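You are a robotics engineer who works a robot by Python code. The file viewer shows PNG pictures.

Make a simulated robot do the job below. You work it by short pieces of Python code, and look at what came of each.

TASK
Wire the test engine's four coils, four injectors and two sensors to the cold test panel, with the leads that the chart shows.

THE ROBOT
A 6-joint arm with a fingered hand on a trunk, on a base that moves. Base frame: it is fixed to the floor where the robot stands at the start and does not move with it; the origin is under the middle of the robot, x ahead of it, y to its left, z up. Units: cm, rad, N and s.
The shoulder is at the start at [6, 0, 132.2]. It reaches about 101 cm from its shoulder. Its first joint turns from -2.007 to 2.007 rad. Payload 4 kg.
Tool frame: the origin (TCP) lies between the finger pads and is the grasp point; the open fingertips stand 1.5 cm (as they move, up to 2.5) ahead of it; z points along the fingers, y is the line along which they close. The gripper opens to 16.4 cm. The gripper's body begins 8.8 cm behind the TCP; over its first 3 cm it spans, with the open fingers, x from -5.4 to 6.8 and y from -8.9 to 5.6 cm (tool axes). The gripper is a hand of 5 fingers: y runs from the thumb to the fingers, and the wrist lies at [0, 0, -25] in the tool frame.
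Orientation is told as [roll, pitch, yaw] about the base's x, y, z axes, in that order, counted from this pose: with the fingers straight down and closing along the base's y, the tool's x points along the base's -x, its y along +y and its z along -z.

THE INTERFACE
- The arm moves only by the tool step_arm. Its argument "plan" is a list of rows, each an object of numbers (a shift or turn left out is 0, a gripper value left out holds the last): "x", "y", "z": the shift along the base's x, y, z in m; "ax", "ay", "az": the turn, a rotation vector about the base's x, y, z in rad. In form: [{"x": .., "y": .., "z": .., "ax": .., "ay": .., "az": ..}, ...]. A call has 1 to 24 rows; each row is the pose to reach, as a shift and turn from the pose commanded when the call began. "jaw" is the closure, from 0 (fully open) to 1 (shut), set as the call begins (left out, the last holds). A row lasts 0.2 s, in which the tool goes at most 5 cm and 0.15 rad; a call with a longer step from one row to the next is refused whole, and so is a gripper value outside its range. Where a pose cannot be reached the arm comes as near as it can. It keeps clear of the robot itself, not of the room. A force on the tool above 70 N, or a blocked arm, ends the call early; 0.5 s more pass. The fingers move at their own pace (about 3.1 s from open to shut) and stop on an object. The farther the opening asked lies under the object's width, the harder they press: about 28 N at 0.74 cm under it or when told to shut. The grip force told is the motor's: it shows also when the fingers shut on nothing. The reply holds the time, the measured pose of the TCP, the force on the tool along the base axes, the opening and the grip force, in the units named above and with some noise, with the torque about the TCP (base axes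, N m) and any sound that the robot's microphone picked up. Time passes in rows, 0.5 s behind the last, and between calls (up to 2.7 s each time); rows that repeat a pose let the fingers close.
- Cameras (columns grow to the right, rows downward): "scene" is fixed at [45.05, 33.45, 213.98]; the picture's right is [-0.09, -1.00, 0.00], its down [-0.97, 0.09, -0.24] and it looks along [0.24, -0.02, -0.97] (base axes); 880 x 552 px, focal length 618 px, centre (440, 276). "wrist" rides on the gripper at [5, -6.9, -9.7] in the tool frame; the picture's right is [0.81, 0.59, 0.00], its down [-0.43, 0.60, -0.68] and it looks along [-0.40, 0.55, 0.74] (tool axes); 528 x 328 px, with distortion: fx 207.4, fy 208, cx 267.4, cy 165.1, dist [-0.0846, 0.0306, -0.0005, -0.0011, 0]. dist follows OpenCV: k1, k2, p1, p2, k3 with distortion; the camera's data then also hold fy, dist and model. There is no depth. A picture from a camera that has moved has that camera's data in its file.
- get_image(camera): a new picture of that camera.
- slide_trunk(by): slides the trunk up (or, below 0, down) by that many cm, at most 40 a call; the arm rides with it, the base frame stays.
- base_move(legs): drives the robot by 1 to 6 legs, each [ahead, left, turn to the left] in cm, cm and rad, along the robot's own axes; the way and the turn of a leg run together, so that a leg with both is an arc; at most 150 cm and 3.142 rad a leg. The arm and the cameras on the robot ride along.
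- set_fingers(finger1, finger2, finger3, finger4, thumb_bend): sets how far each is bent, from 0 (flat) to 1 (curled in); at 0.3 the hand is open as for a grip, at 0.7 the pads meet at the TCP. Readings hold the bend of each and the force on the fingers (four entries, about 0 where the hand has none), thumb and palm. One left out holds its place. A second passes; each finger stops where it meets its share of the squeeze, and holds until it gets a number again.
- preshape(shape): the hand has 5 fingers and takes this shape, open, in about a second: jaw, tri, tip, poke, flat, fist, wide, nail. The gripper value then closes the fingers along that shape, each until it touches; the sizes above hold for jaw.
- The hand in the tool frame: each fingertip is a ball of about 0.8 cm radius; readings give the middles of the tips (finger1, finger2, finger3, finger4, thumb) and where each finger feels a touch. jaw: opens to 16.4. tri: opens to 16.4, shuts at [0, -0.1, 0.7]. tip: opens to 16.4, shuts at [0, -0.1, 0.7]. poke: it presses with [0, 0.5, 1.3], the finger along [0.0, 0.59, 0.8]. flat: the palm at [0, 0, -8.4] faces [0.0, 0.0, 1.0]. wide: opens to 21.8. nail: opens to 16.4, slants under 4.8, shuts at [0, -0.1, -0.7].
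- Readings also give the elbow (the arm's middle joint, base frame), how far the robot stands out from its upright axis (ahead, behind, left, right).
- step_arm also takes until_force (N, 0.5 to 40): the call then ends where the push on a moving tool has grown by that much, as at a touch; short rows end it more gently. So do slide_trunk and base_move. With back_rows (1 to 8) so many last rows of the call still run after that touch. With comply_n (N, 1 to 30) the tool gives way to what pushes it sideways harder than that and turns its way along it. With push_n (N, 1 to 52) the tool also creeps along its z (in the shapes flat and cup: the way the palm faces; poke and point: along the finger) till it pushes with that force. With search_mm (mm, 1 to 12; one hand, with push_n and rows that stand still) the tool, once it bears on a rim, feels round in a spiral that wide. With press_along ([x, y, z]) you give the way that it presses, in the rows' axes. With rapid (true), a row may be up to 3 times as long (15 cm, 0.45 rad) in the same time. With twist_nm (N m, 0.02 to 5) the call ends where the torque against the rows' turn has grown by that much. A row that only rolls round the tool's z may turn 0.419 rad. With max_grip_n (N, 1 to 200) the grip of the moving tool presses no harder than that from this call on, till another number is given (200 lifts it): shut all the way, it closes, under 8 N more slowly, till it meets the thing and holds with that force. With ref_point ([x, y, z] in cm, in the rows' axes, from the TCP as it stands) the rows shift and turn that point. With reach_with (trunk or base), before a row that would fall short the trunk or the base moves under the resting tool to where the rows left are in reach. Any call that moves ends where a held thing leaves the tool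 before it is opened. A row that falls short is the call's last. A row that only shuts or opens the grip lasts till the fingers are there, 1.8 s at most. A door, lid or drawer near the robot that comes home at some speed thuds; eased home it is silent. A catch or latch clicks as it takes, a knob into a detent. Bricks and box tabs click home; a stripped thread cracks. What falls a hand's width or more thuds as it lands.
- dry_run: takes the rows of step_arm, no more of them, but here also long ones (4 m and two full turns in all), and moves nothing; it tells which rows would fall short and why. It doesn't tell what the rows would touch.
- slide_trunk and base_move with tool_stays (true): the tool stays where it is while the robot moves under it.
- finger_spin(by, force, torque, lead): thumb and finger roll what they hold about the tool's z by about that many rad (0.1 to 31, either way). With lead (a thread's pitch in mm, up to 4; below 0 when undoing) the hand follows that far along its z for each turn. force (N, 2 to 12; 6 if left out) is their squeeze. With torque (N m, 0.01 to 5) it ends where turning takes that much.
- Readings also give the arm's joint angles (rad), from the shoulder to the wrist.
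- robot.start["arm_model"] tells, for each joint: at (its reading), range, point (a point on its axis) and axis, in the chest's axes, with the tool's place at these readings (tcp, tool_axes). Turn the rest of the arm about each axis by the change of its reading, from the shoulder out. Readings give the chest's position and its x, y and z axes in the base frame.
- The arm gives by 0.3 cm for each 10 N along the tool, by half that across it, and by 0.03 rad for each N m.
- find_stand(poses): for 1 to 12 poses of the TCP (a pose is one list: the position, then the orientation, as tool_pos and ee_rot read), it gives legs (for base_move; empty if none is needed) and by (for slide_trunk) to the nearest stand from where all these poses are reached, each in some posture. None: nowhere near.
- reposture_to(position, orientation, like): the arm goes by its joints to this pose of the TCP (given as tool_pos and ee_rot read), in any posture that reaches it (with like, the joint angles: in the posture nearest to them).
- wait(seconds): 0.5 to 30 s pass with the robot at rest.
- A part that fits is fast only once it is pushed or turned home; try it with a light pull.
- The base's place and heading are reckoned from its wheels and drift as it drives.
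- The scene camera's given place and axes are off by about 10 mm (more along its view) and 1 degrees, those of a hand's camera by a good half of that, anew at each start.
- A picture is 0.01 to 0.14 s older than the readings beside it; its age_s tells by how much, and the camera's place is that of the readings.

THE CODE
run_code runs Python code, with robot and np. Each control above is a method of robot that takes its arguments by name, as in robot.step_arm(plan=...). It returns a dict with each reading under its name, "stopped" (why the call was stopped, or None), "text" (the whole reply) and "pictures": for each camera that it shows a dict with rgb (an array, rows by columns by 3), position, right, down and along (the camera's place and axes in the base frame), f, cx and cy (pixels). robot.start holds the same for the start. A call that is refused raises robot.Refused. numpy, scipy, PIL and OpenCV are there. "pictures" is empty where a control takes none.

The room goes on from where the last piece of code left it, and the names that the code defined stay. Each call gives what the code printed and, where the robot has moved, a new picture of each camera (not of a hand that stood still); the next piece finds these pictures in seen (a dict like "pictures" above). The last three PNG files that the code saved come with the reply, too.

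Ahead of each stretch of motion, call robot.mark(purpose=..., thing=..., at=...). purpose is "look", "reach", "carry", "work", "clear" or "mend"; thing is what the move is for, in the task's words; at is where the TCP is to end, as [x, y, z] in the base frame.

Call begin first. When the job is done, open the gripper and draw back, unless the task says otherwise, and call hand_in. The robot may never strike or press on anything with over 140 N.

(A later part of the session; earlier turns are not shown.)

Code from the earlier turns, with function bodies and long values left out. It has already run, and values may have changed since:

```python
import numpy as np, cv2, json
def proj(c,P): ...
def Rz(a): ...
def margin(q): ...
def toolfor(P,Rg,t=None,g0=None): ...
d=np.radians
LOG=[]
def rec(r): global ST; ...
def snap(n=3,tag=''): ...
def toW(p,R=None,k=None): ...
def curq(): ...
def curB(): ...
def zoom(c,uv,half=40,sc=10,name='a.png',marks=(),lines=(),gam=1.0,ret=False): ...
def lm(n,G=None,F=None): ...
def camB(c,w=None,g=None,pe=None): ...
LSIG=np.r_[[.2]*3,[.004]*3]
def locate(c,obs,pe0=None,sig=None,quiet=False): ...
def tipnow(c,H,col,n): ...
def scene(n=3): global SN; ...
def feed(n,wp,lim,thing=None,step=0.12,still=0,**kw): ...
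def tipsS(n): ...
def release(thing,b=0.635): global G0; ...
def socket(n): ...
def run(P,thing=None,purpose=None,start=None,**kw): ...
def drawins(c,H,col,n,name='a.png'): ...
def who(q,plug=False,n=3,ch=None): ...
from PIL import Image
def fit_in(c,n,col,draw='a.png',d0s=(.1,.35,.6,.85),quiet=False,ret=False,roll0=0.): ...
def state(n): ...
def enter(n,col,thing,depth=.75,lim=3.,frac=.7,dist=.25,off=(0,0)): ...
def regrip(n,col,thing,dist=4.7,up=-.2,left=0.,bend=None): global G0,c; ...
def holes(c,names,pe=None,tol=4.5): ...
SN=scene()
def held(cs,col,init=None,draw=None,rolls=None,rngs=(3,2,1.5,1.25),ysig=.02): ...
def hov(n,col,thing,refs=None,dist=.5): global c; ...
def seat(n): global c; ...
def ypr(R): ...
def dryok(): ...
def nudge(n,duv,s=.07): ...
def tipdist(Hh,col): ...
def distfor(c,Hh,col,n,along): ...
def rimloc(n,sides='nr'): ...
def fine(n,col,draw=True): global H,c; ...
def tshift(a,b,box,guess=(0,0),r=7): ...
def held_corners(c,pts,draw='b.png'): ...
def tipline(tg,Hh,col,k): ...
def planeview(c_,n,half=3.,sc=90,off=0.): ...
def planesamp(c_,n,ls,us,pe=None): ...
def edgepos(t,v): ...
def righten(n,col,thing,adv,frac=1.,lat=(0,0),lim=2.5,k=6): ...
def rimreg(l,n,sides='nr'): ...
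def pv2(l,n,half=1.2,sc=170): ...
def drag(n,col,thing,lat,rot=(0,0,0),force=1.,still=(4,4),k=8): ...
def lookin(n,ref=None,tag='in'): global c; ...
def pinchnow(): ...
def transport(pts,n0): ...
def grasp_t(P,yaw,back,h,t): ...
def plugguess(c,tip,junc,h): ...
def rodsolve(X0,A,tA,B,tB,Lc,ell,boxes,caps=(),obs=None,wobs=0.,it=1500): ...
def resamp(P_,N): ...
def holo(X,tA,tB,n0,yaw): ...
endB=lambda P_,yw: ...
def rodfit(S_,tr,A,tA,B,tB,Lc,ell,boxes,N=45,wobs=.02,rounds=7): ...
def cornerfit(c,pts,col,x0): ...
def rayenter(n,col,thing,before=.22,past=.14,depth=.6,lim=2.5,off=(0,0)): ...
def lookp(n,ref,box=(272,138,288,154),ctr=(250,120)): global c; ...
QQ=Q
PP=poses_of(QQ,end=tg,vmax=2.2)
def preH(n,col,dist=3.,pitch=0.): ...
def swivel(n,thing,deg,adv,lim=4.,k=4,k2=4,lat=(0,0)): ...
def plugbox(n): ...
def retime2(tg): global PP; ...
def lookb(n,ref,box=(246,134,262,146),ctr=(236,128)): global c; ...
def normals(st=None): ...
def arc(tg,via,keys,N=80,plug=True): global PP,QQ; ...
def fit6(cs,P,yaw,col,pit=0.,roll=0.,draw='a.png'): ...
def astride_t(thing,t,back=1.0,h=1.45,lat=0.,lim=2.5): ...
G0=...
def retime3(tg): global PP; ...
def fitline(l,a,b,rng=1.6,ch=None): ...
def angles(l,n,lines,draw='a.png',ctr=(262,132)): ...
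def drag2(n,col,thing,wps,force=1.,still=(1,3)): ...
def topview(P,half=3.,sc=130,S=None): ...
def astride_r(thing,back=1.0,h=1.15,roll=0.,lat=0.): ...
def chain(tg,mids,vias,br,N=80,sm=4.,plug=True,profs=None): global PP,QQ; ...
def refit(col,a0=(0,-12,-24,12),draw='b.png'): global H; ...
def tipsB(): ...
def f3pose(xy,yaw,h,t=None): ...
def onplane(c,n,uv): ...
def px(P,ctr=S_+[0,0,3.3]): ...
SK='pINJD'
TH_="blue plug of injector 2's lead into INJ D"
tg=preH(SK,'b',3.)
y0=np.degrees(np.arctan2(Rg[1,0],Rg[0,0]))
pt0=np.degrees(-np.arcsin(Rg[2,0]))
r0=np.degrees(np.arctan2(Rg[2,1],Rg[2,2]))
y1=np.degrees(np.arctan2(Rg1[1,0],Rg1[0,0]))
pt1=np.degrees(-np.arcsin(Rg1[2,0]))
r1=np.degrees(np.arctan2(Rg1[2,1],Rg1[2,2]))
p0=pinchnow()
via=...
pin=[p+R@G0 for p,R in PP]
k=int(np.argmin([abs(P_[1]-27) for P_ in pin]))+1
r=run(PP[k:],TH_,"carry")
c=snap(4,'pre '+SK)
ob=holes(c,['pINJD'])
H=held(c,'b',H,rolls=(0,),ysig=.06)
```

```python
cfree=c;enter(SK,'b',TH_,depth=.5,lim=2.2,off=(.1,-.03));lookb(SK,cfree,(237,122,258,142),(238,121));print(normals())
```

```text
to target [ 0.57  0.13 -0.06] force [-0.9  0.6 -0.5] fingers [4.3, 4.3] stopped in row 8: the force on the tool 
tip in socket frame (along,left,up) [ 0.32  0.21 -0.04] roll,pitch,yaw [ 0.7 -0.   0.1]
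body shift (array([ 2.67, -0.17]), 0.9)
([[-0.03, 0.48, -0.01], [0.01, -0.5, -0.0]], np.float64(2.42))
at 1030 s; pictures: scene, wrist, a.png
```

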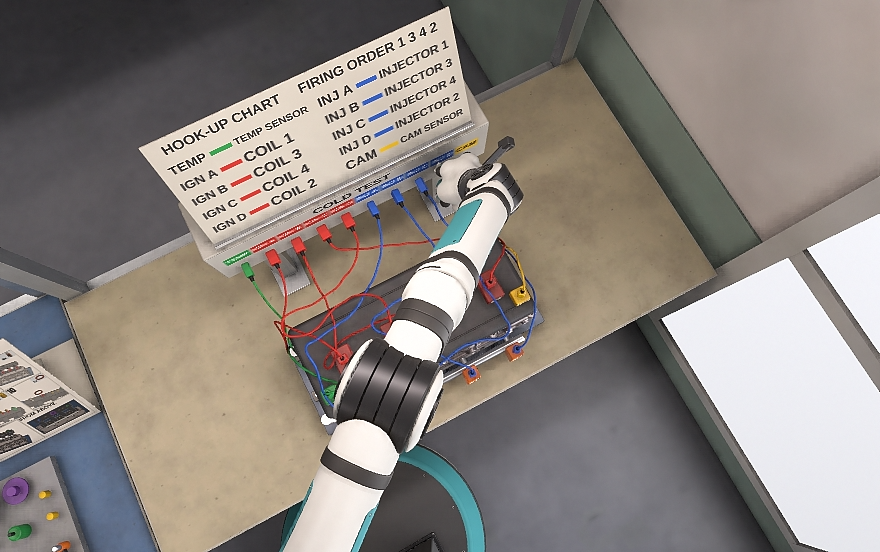

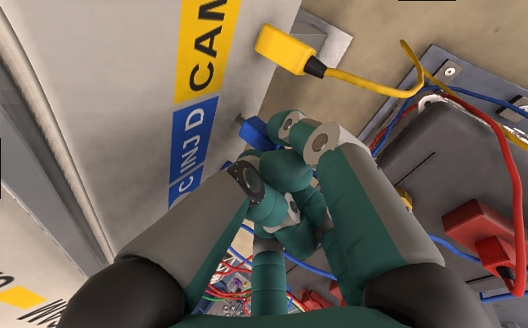

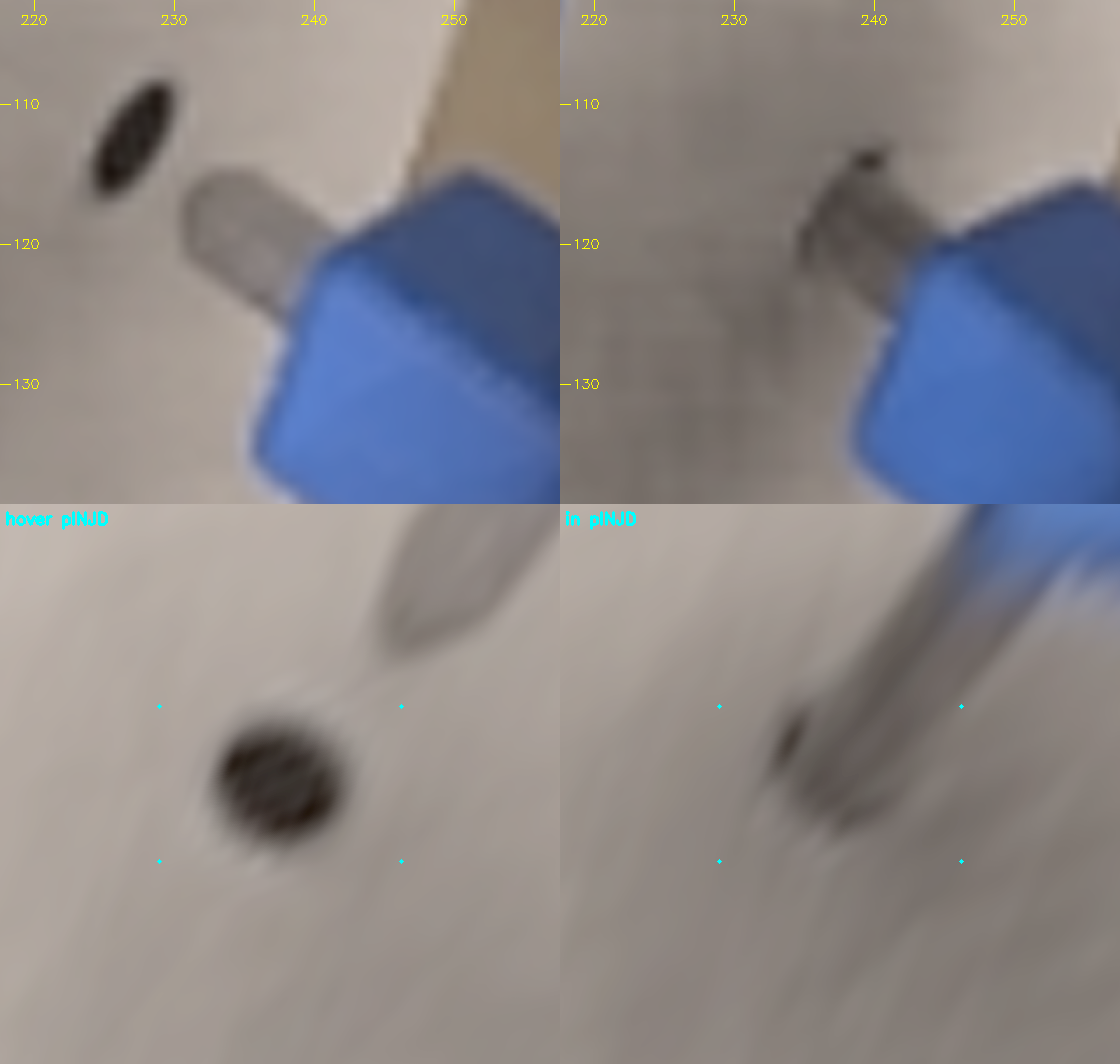

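```python
x=fit_in(c,SK,'b',d0s=(0.,.15,.3),roll0=0.,draw=None)
r=feed(SK,[(.05,-.12,0),(.25,-.18,0),(.8,-.2,0)],5.5,TH_,step=.1);seat(SK);x=fit_in(c,SK,'b',d0s=(.2,.35,.5),roll0=0.);print(normals())
```

```text
in pINJD depth 0.13 roll,pitch,yaw [ 2.2  1.  -2.7] off [ 0.   -0.02] pinch on plug [-1.03 -0.07  0.18] score 38
moved [ 0.58 -0.15  0.06] force [-3.9  0.2  0.3] fingers 4.9 5.0 []
home pINJD depth 0.20 roll,pitch,yaw [-2.4  1.5 -0.4] off [ 0.01 -0.  ] pinch on plug [-0.64 -0.17  0.17] score 29
([[-0.01, 0.62, 0.11], [-0.11, -0.57, -0.03]], np.float64(2.58))
at 1032 s; pictures: scene, wrist, b.png, a.png
```

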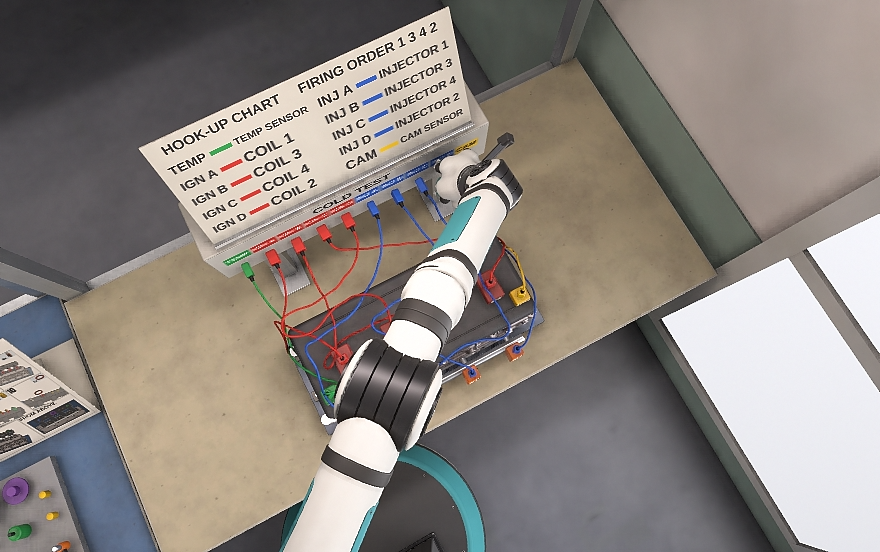

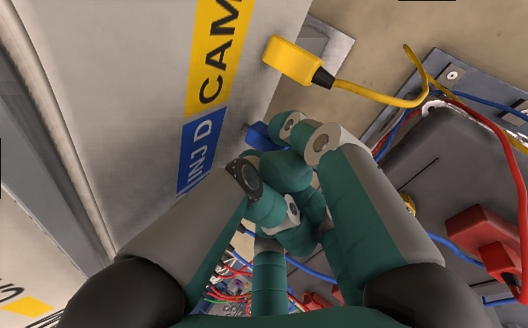

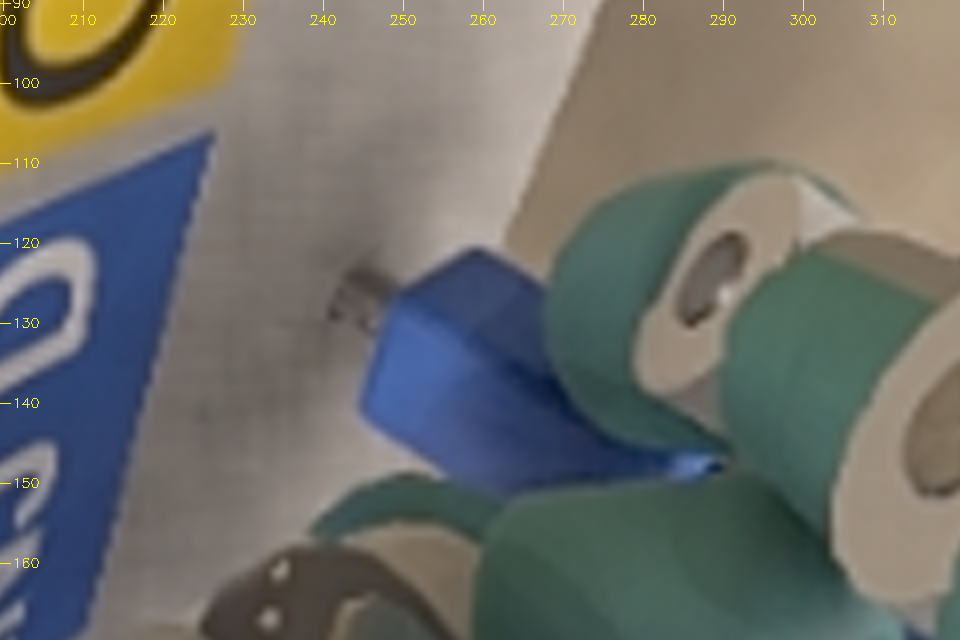

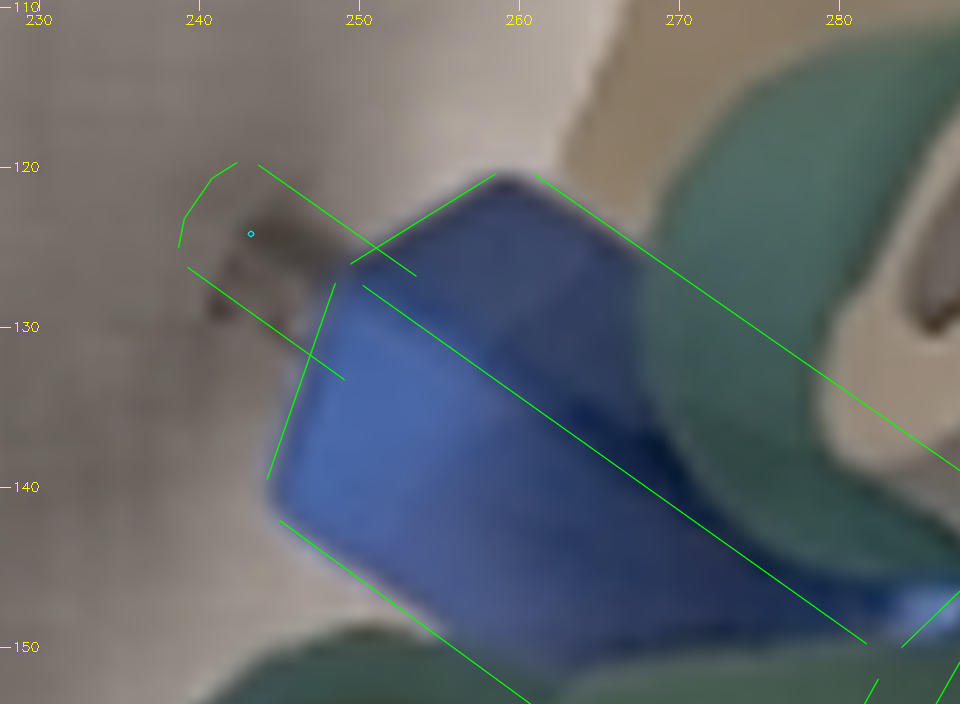

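```python
pe_=c['pe'].copy();c=snap(6,'in D');c['pe']=pe_;nudge(SK,(.8,1.8));x=fit_in(c,SK,'b',d0s=(.2,.35,.5),roll0=0.)
ref=[l for l in LOG if l['tag']=='home pINJB'][1]
Image.fromarray(np.hstack([zoom(c,(248,128),(16,14),16,None,gam=.7,ret=True),zoom(ref,(253,125),(16,14),16,None,gam=.7,ret=True)])).save('b.png')
```

```text
in D depth 0.31 roll,pitch,yaw [-1.5  0.5  2. ] off [ 0.01 -0.01] pinch on plug [-0.65 -0.12  0.22] score 29
at 1032 s; pictures: a.png, b.png
```

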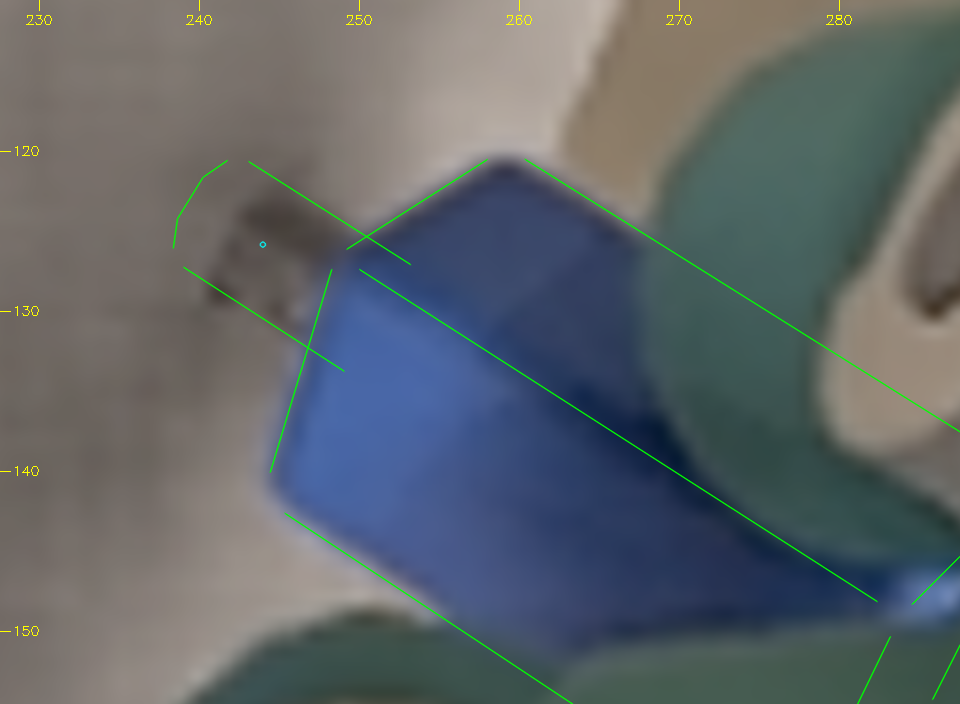

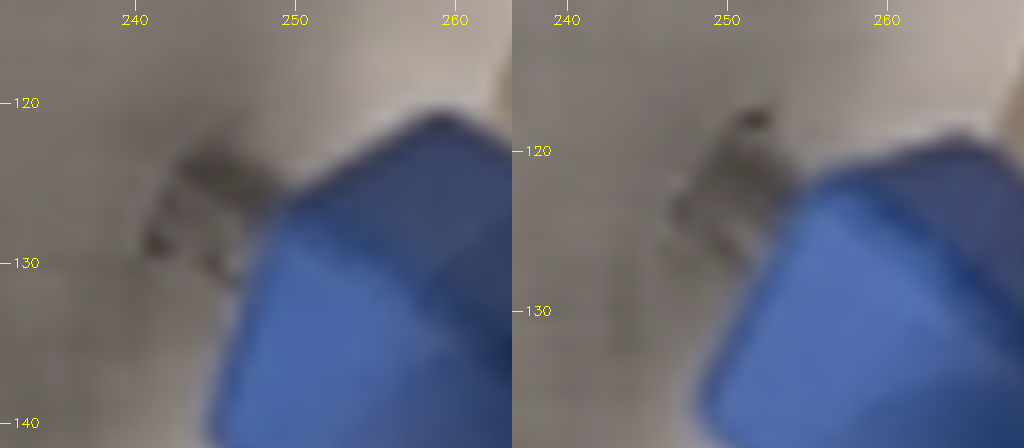

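```python
r=feed(SK,[(.2,.03,0),(.55,.05,0)],3.,TH_,step=.09);seat(SK);x=fit_in(c,SK,'b',d0s=(.25,.4,.55),roll0=0.);print(normals())
Image.fromarray(np.hstack([zoom(c,(251,129),(16,14),16,None,gam=.7,ret=True),zoom(ref,(253,125),(16,14),16,None,gam=.7,ret=True)])).save('b.png')
```

```text
moved [ 0.38 -0.1  -0.08] force [-2.6 -0.2  0. ] fingers 4.3 4.2 ['stopped in row 7: the force on the tool changed by as much as was asked; the commanded pos']
home pINJD depth 0.41 roll,pitch,yaw [ 2.1 -5.9  1.7] off [-0.03 -0.02] pinch on plug [-0.26 -0.16  0.33] score 19
([[0.09, 0.63, -0.0], [-0.03, -0.52, 0.04]], np.float64(2.5))
at 1034 s; pictures: scene, wrist, a.png, b.png
```

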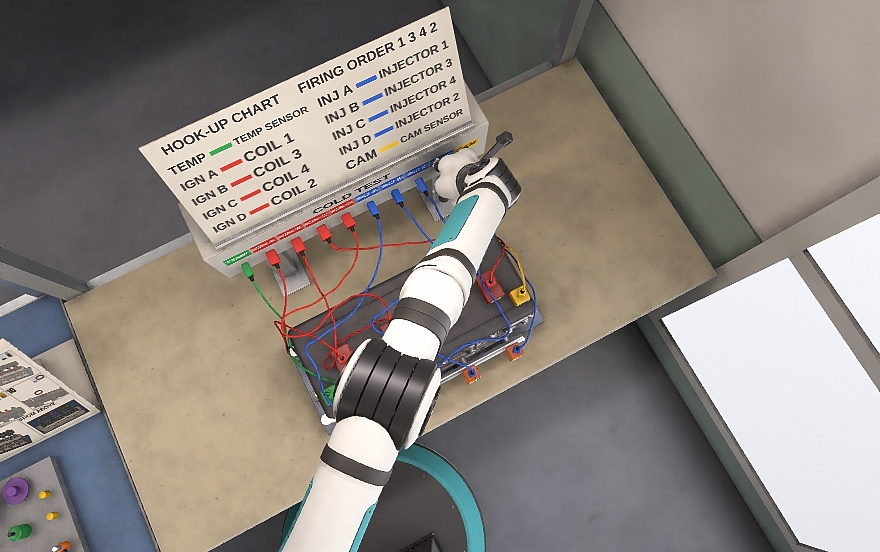

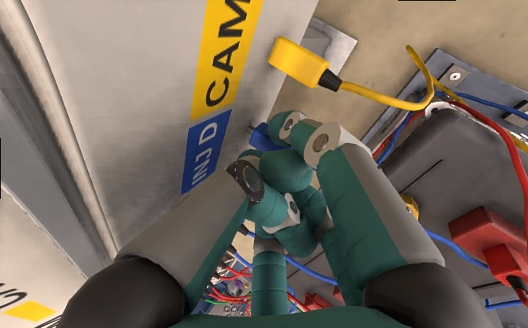

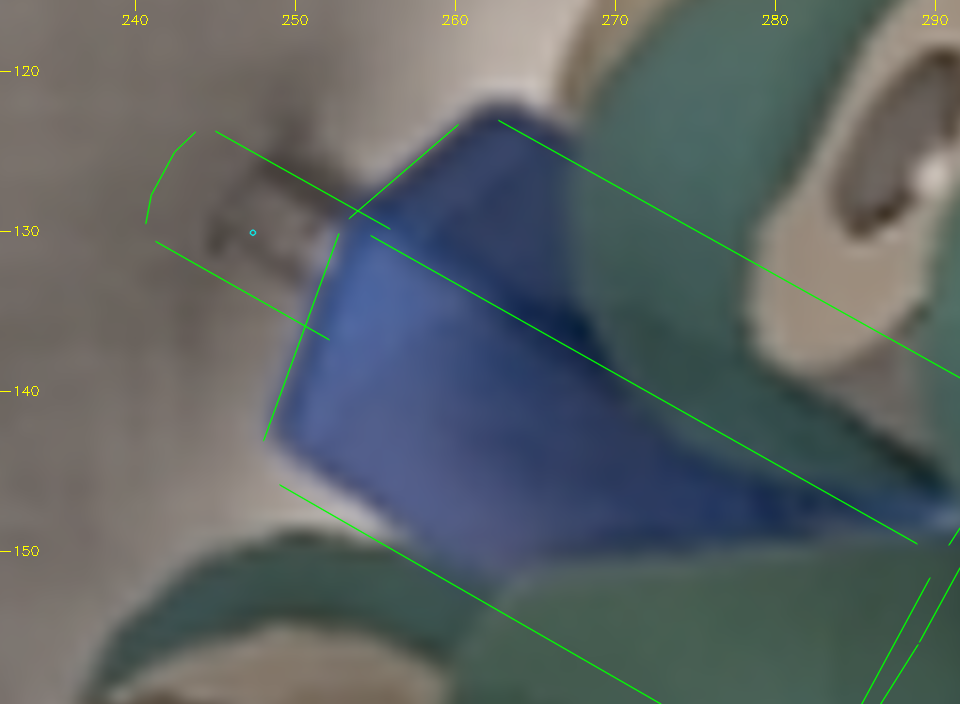

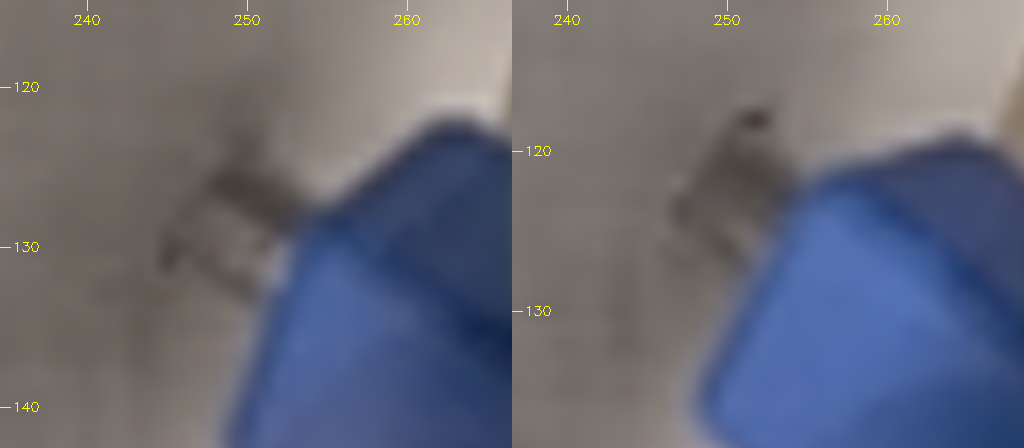

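```python
def depth_ring(l,n,ring,rolls):
    l=dict(l);pe=l['pe'].copy();locate(l,{n:np.array(ring,float)},pe,sig=np.r_[[.15]*3,LSIG[3:]],quiet=True)
    out=[fit_in(l,n,'b',d0s=(.2,.35,.5),roll0=d(r_),draw=None,ret=True) for r_ in rolls];return l,out[0][1]
pe_=c['pe'].copy();c=snap(8,'in D2');c['pe']=pe_
l1,i1=depth_ring(c,SK,(247.9,128.2),(-8,-3));l2,i2=depth_ring(ref,'pINJB',(249.6,122.2),(10,))
prev=[l for l in LOG if l['tag']=='in D'][-1];l3,i3=depth_ring(prev,SK,(243.9,125.6),(-2,))
Image.fromarray(np.hstack([i1,i2])).save('a.png');zoom(c,(250,130),(12,10),40,'b.png',gam=.7)
```

```text
in D2 depth 0.36 roll,pitch,yaw [-1.6 -3.4 -0. ] off [-0.02 -0.02] pinch on plug [-0.26 -0.13  0.3 ] score 24
in D2 depth 0.36 roll,pitch,yaw [-1.6 -3.3 -0.1] off [-0.02 -0.03] pinch on plug [-0.26 -0.14  0.29] score 24
home pINJB depth 0.35 roll,pitch,yaw [11.   1.9 -1. ] off [ 0.01 -0.01] pinch on plug [-0.41 -0.08  0.44] score 31
in D depth 0.30 roll,pitch,yaw [-2.1  0.7  1.8] off [ 0.01 -0.01] pinch on plug [-0.65 -0.13  0.21] score 30
at 1034 s; pictures: a.png, b.png
```

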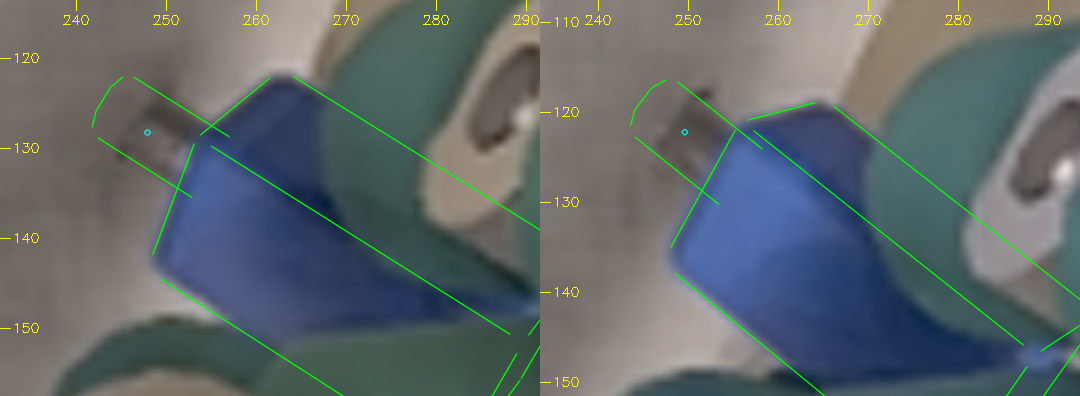

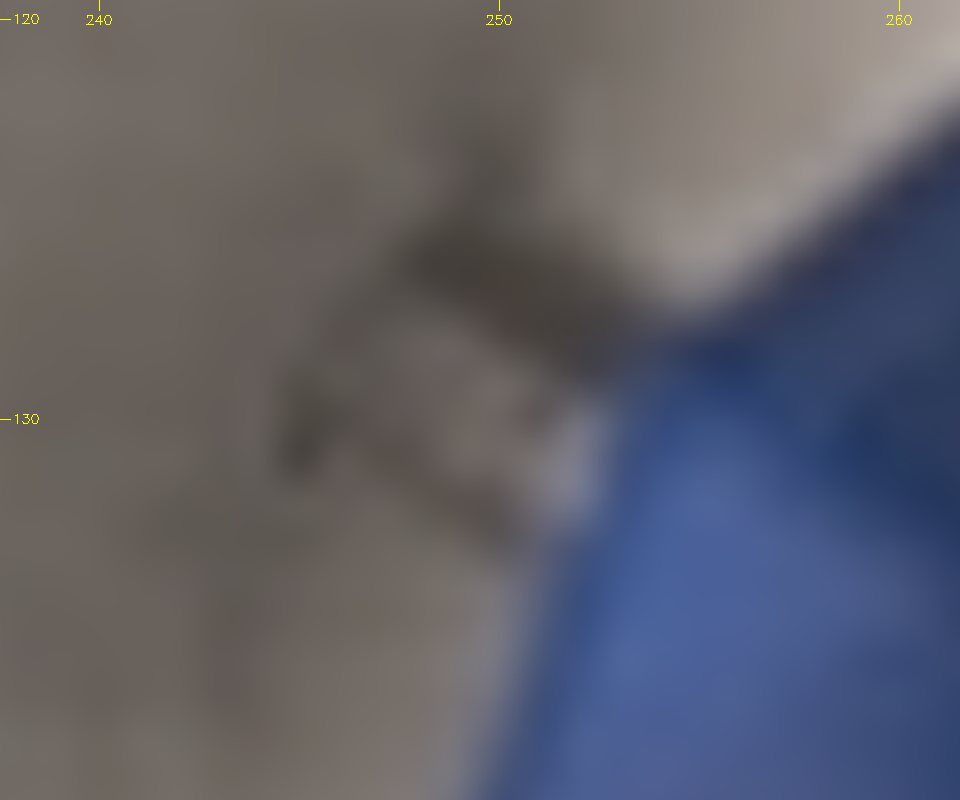

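```python
c['pe']=l1['pe'].copy()*.5+pe_*.5
q=regrip(SK,'b',TH_,dist=4.55,up=-.2,left=0.)
if q is not None: x=fit_in(c,SK,'b',d0s=(.2,.35,.5),roll0=d(-3));zoom(c,(260,130),(60,40),8,'b.png',gam=.7)
```

```text
tips f1,f3,f2 (along,left,up) [[-4.69, -2.0, -0.28], [-4.7, 2.33, -0.24], [-4.39, 0.42, 2.38]]
behind pINJD depth 0.31 roll,pitch,yaw [ 0.8 -8.3 -3.1] off [-0.01 -0.02] pinch on plug [-2.64 -0.08  0.49] score 76
at 1037 s; pictures: scene, wrist, a.png, b.png
```

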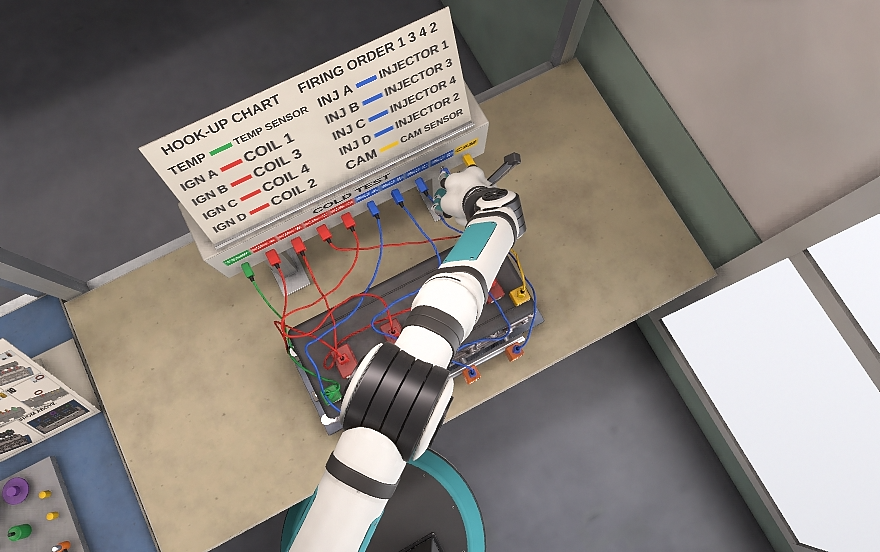

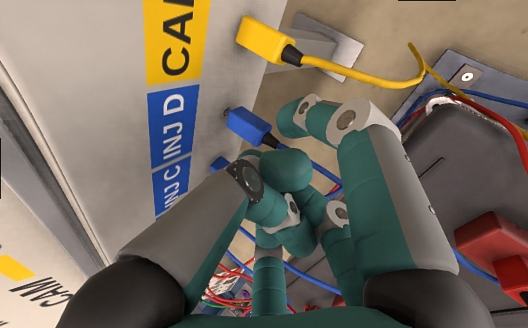

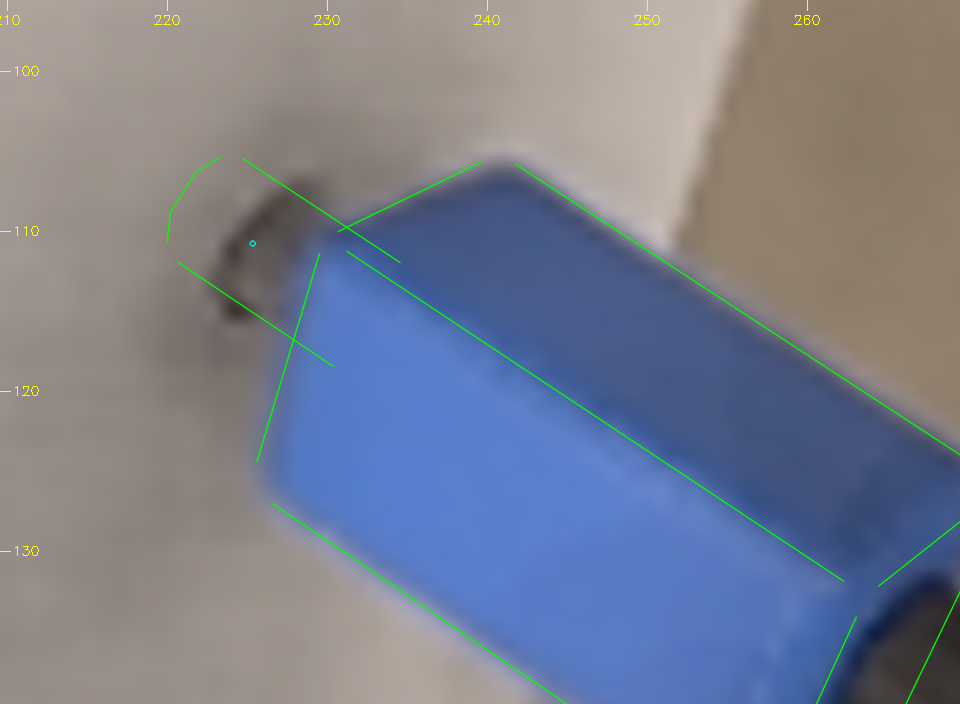

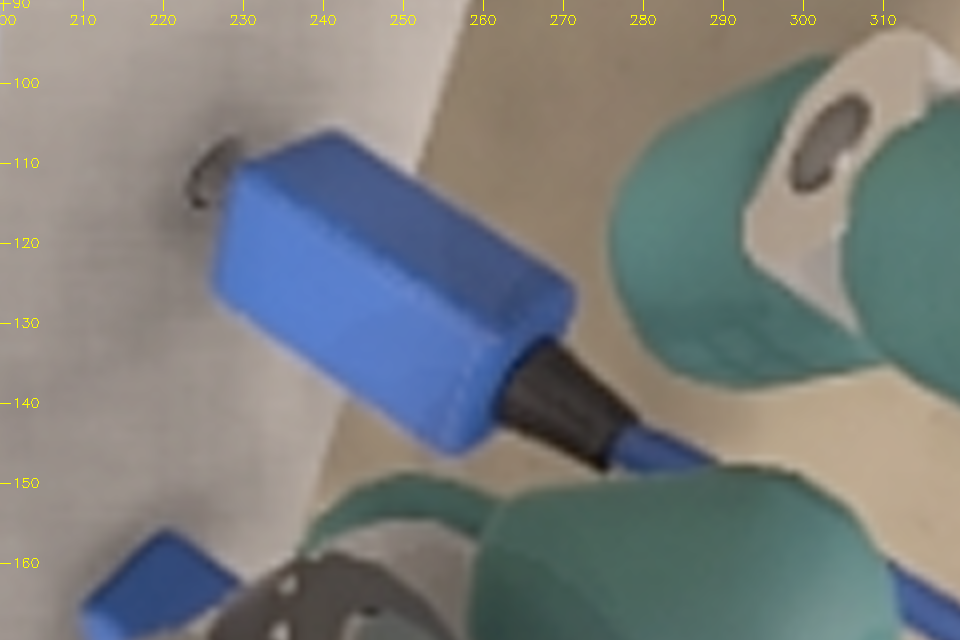

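```python
p,R=curB();Rs=socket(SK)[1];r=run([(p+Rs@[.08,-.05,-.22],R)],TH_,"work")
r=rec(robot.set_fingers(finger1=.70,finger3=.70));print(r['finger forces'],r['bend']);q=tipsS(SK)
seat(SK);state(SK);x=fit_in(c,SK,'b',d0s=(.3,.45,.6),roll0=0.,draw=None)
if x[0]>.22 and abs(x[2])<d(7) and abs(x[3])<d(6):
    l=float(np.clip(np.degrees(x[3])*.04+.06,-.15,.2));u=float(np.clip(.1-np.degrees(x[2])*.035,0,.33));print(l,u)
    r=feed(SK,[(.12,l*.5,u*.4),(.45,l,u*.75),(1.7,l,u)],17,TH_,step=.15);seat(SK);x=fit_in(c,SK,'b',d0s=(.5,.7,.9),roll0=0.)
```

```text
[2.1, 0.0, 1.9, 0.0, 0.1, 0.1] [0.67, 0.82, 0.69, 0.9, 1.0]
tips f1,f3,f2 (along,left,up) [[-4.01, -0.98, -0.4], [-4.06, 0.97, -0.26], [-4.2, 0.46, 2.16]]
touch [[-3.83, -0.27, -0.41], [-4.02, 0.32, -0.43]] hand centre [-4.1   0.   -0.61]
home pINJD depth 0.40 roll,pitch,yaw [ 1.  -9.5 -2.6] off [-0.01 -0.03] pinch on plug [-2.09 -0.15  0.34] score 66
at 1039 s; pictures: scene, wrist, b.png
```

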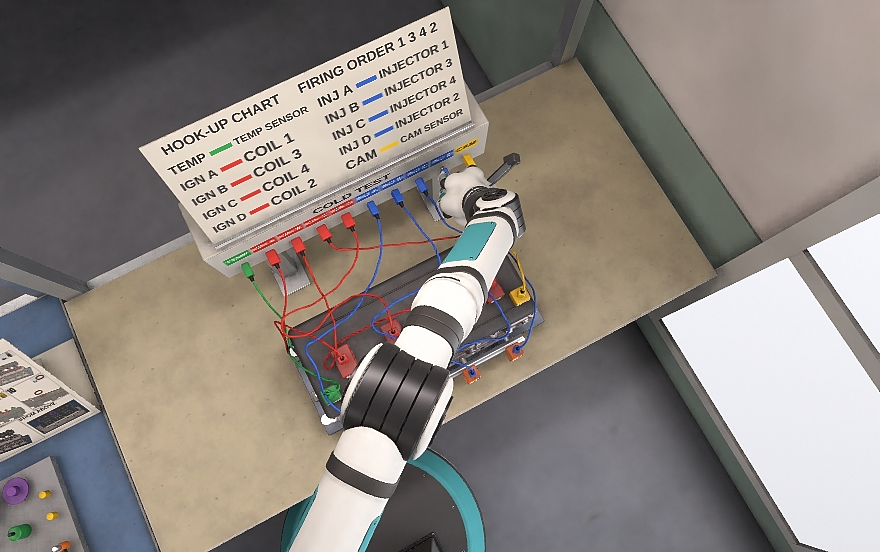

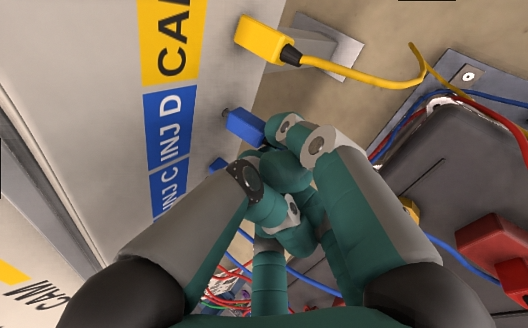

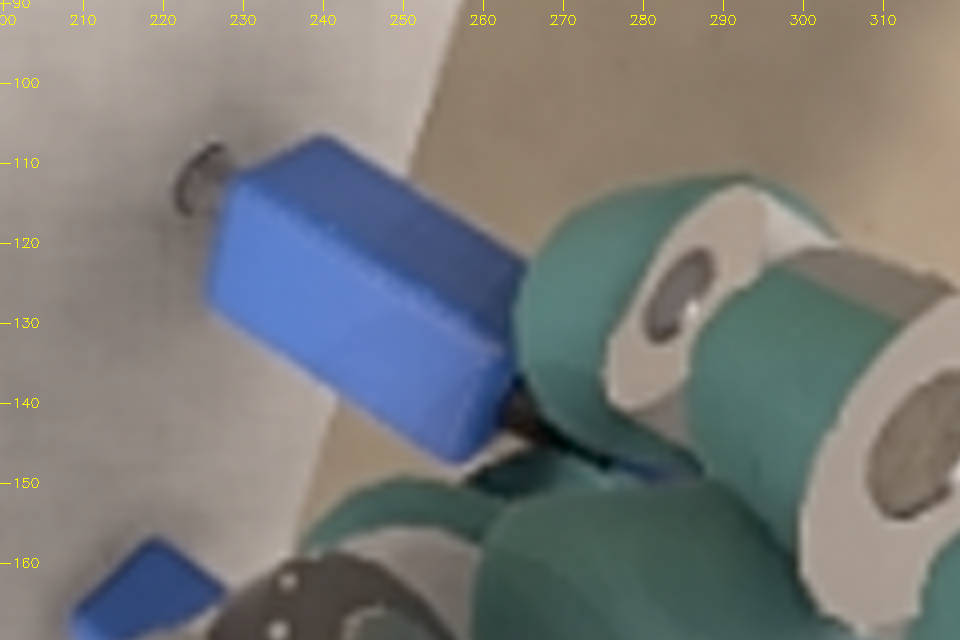

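```python
r=feed(SK,[(.06,0,.2),(.15,.02,.42)],8,TH_,step=.14);seat(SK);x=fit_in(c,SK,'b',d0s=(.3,.45,.6),roll0=0.,draw=None);tipsS(SK)
if x[0]>.22 and abs(x[2])<d(6) and abs(x[3])<d(6):
    l=float(np.clip(np.degrees(x[3])*.04+.08,-.15,.2));u=float(np.clip(.05-np.degrees(x[2])*.035,-.1,.26));print(l,u)
    r=feed(SK,[(.12,l*.5,u*.4),(.45,l,u*.75),(1.6,l,u)],17,TH_,step=.15);seat(SK);x=fit_in(c,SK,'b',d0s=(.5,.7,.9),roll0=0.)
```

```text
moved [ 0.14 -0.12  0.45] force [-2.4 -0.9 -0.4] fingers 3.3 2.6 []
home pINJD depth 0.38 roll,pitch,yaw [ 0.5 -4.4 -1.7] off [-0.03 -0.05] pinch on plug [-1.95 -0.1   0.46] score 59
tips f1,f3,f2 (along,left,up) [[-3.92, -0.9, 0.22], [-3.97, 0.73, 0.23], [-4.06, 0.33, 2.61]]
0.01263046074853895 0.20374246231260368
moved [ 0.83 -0.1   0.24] force [-4.  -1.3  1.4] fingers 3.5 3.7 ['heard: snap', 'stopped in row 12: the force on the tool changed by as much as was asked; the commanded po']
home pINJD depth 0.88 roll,pitch,yaw [-3.7 -4.8  0.6] off [-0.14 -0.12] pinch on plug [-1.79 -0.05  0.63] score 56
at 1043 s; pictures: scene, wrist, b.png, a.png
```

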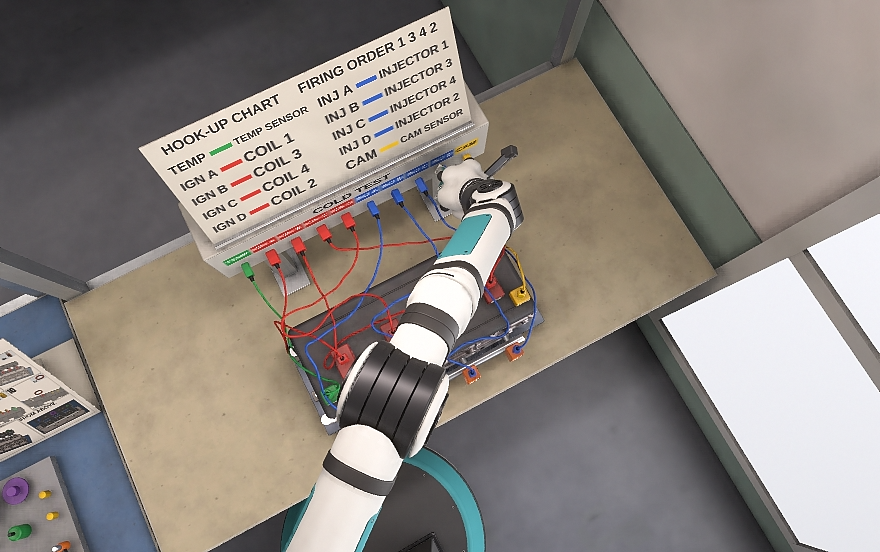

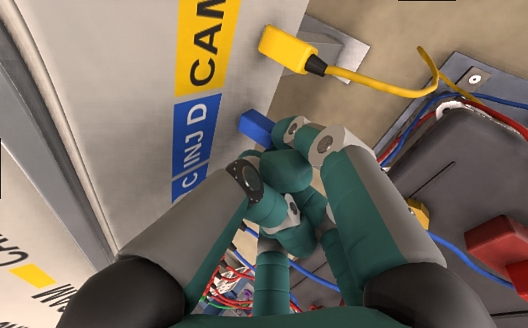

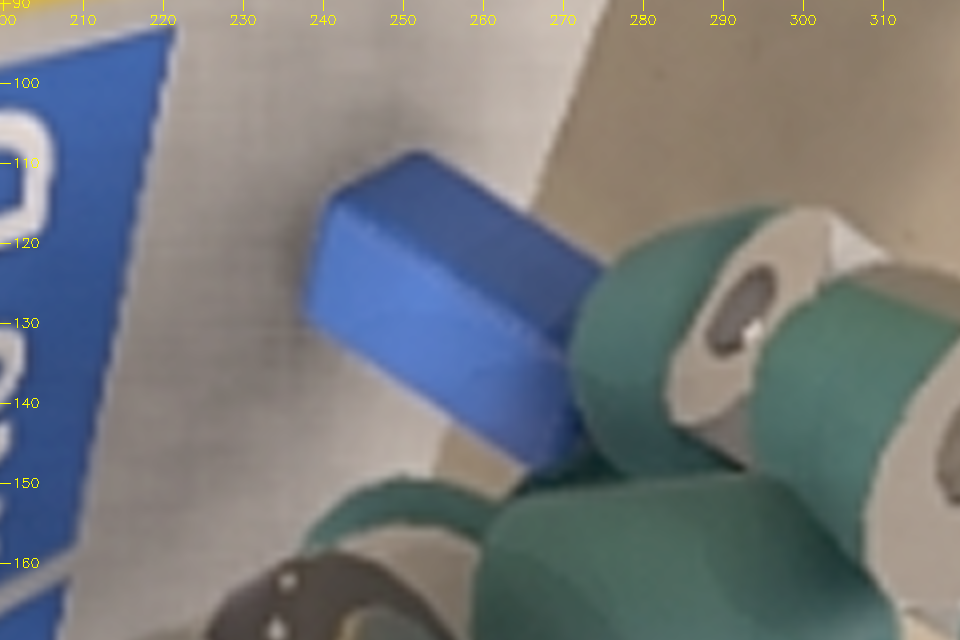

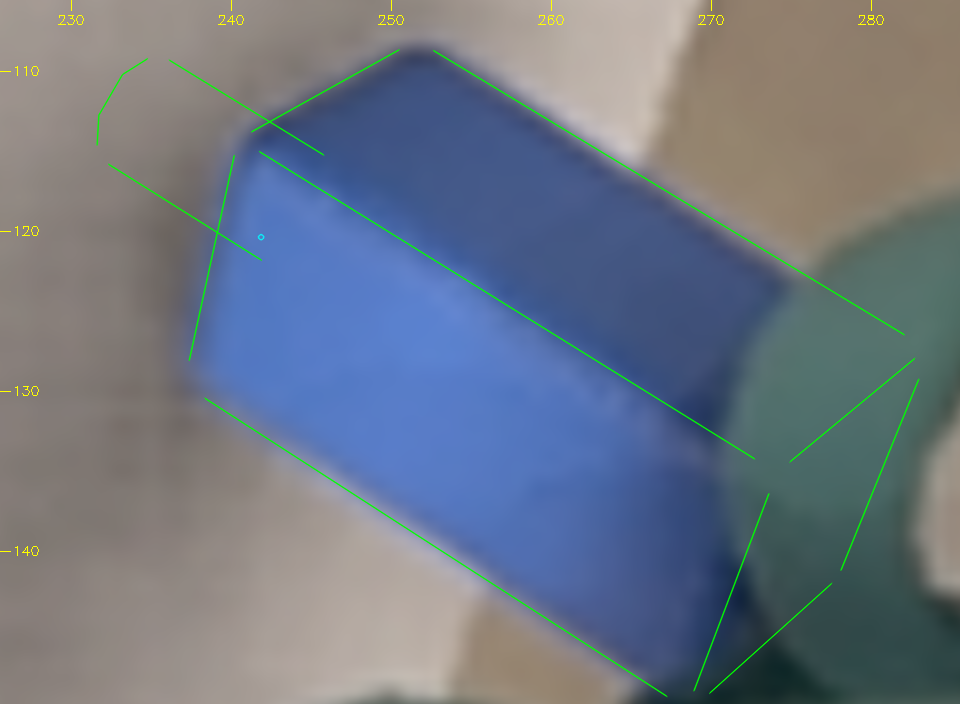

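```python
Rs=socket(SK)[1];p0,R0=curB()
robot.mark(purpose="clear",thing=TH_,at=[float(v) for v in toW(p0+Rs@[-.5,0,0])])
r=run([(p0+Rs@[-.5,0,0],R0)]);release(TH_,.635);tipsS(SK);print(ST['bend'])
pe_=c['pe'].copy();c=snap(4,'released D');c['pe']=pe_;x=fit_in(c,SK,'b',d0s=(.5,.7,.9),roll0=d(-3),draw=None)
p0=pinchnow();tg=toolfor(np.array([80.,54,122]),Rz(d(25)))
arc(tg,[p0+[-1.2,0,4],[88,-6,116],[84,12,122],[82,35,123]],[(0,0,0,0),(.2,0,0,0),(.6,10,0,0),(1,25,0,0)],plug=False);print(QQ[::10].round(2));print([who(q,n=1)[0] for q in QQ[::8]])
```

```text
!! stopped stopped in row 1: the held thing left the tool; the commanded pose is now the measured one err 0.19
fingers [0.1, 0.0, 0.0, 0.0, 0.0, 0.0] []
tips f1,f3,f2 (along,left,up) [[-4.2, -1.99, 0.25], [-4.17, 2.17, 0.1], [-3.79, 0.4, 2.79]]
[0.63, 0.82, 0.63, 0.9, 1.0]
released D depth 0.92 roll,pitch,yaw [-2.5 -7.3 -5.9] off [-0.03 -0.05] pinch on plug [-2.69 -0.31  0.77] score 76
min clear 0.94 at 0 (sphere 5), margin -0.02, min|j6| 0.30, rows 19
[93, -9, 105]:0.9 [92, -9, 110]:2.6 [88, -7, 115]:6.5 [86, -1, 119]:9.7 [85, 7, 121]:12.4 [84, 15, 122]:14.3 [83, 23, 123]:15.3 [82, 31, 123]:15.9 [82, 39, 123]:16.5 [81, 46, 123]:17.4 [80, 54, 122]:20.8
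[0.94 1.29 1.03 0.96 0.63 2.09] -> [-0.1   0.17  2.59  2.46  0.3   1.03] end err [0. 0. 0.] 0.0 19 rows; margins [0.79, 0.77, 0.79, 0.82, 0.65, 0.45, 0.28, 0.14, 0.05, -0.01, -0.02]
[[ 0.94  1.29  1.03  0.96  0.63  2.09]
 [ 0.97  1.1   1.22  0.96  0.64  2.07]
 [ 0.97  0.86  1.52  1.03  0.61  1.98]
 [ 0.92  0.63  1.85  1.16  0.56  1.84]
 [ 0.81  0.45  2.11  1.31  0.52  1.69]
 [ 0.66  0.31  2.32  1.5   0.46  1.56]
 [ 0.44  0.21  2.48  1.75  0.4   1.43]
 [ 0.18  0.16  2.57  2.06  0.34  1.26]
 [-0.1   0.17  2.59  2.46  0.3   1.03]]
[(0.9, 'B4', 5), (4.7, 'B4', 4), (8.3, 'panel', 0), (11.1, 'panel', 0), (13.5, 'panel', 0), (14.9, 'panel', 0), (17.4, 'C2', 0), (19.5, 'C1', 0), (19.9, 'G', 0), (22.7, 'G', 0), (24.8, 'B4', 19)]
at 1047 s; pictures: scene, wrist
```

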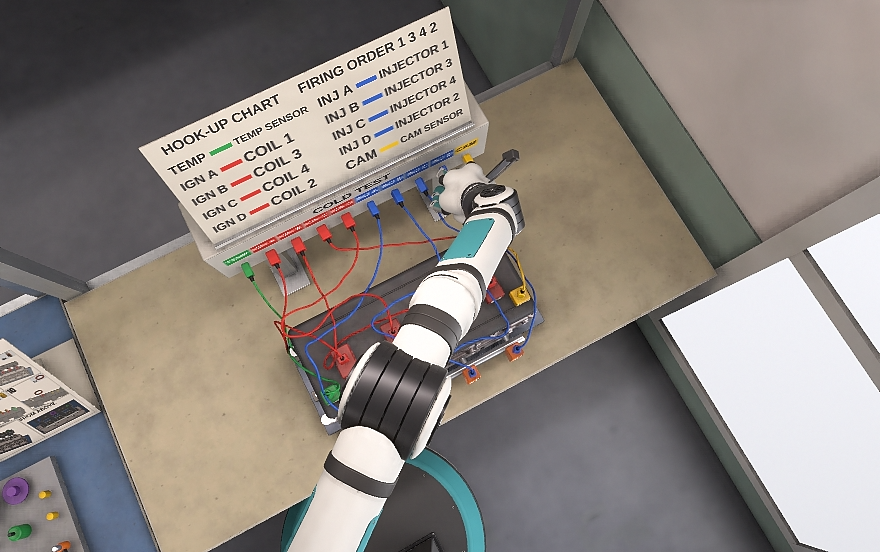

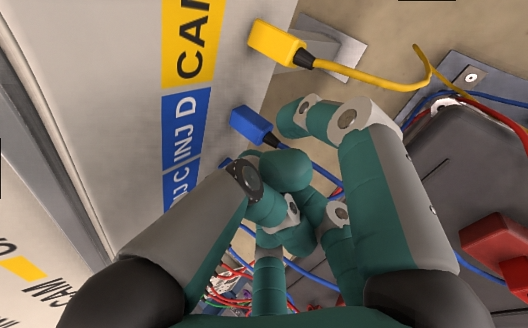

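```python
tg=toolfor(np.array([84.,57,114]),Rz(d(25)))
arc(tg,[p0+[-1.2,0,4],[88.5,-6,115],[86,12,119],[85,36,118]],[(0,0,0,0),(.2,0,0,0),(.6,10,0,0),(1,25,0,0)],plug=False)
pin=[p+R@G0 for p,R in PP];k=int(np.argmin([abs(P_[1]-10) for P_ in pin]))+1;print(k,len(PP),pin[k-1].round(1),min(margin(q) for q in QQ),dryok()[:60])
if min(margin(q) for q in QQ)>.08 and dryok().startswith('every row'):
    robot.mark(purpose="clear",thing=TH_,at=[float(v) for v in toW(PP[-1][0])])
    r=run(PP[:k]);c=snap(4,'over panel');Image.fromarray(c['rgb']).resize((1320,820),Image.LANCZOS).save('a.png')
    r=run(PP[k:],jaw=0.);print(r['bend'],r['grip_width'],r['wrist_force'],[l for l in r['text'].split('\n') if 'heard' in l])
    ims=[scene() for j in range(6)];S4=dict(SN);S4['rgb']=np.mean([s['rgb'].astype(float) for s in ims],0).astype(np.uint8)
    zoom(S4,(385,290),(170,150),3,'b.png')
```

```text
min clear 0.94 at 0 (sphere 5), margin 0.07, min|j6| 0.41, rows 19
[93, -9, 105]:0.9 [92, -9, 110]:2.7 [89, -6, 115]:6.6 [87, 0, 117]:9.0 [86, 9, 119]:10.6 [86, 17, 119]:11.4 [85, 25, 119]:11.6 [85, 33, 118]:11.6 [85, 41, 117]:11.6 [84, 49, 116]:13.4 [84, 57, 114]:17.5
[0.94 1.29 1.03 0.96 0.63 2.09] -> [-0.18  0.51  2.42  2.8   0.44  0.74] end err [0. 0. 0.] 0.0 20 rows; margins [0.79, 0.77, 0.8, 0.85, 0.64, 0.46, 0.31, 0.2, 0.13, 0.12, 0.07]
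8 20 [ 86.1  11.3 119. ] 0.06504881403679086 every row is in reach
at 1047 s; pictures: scene, wrist
```

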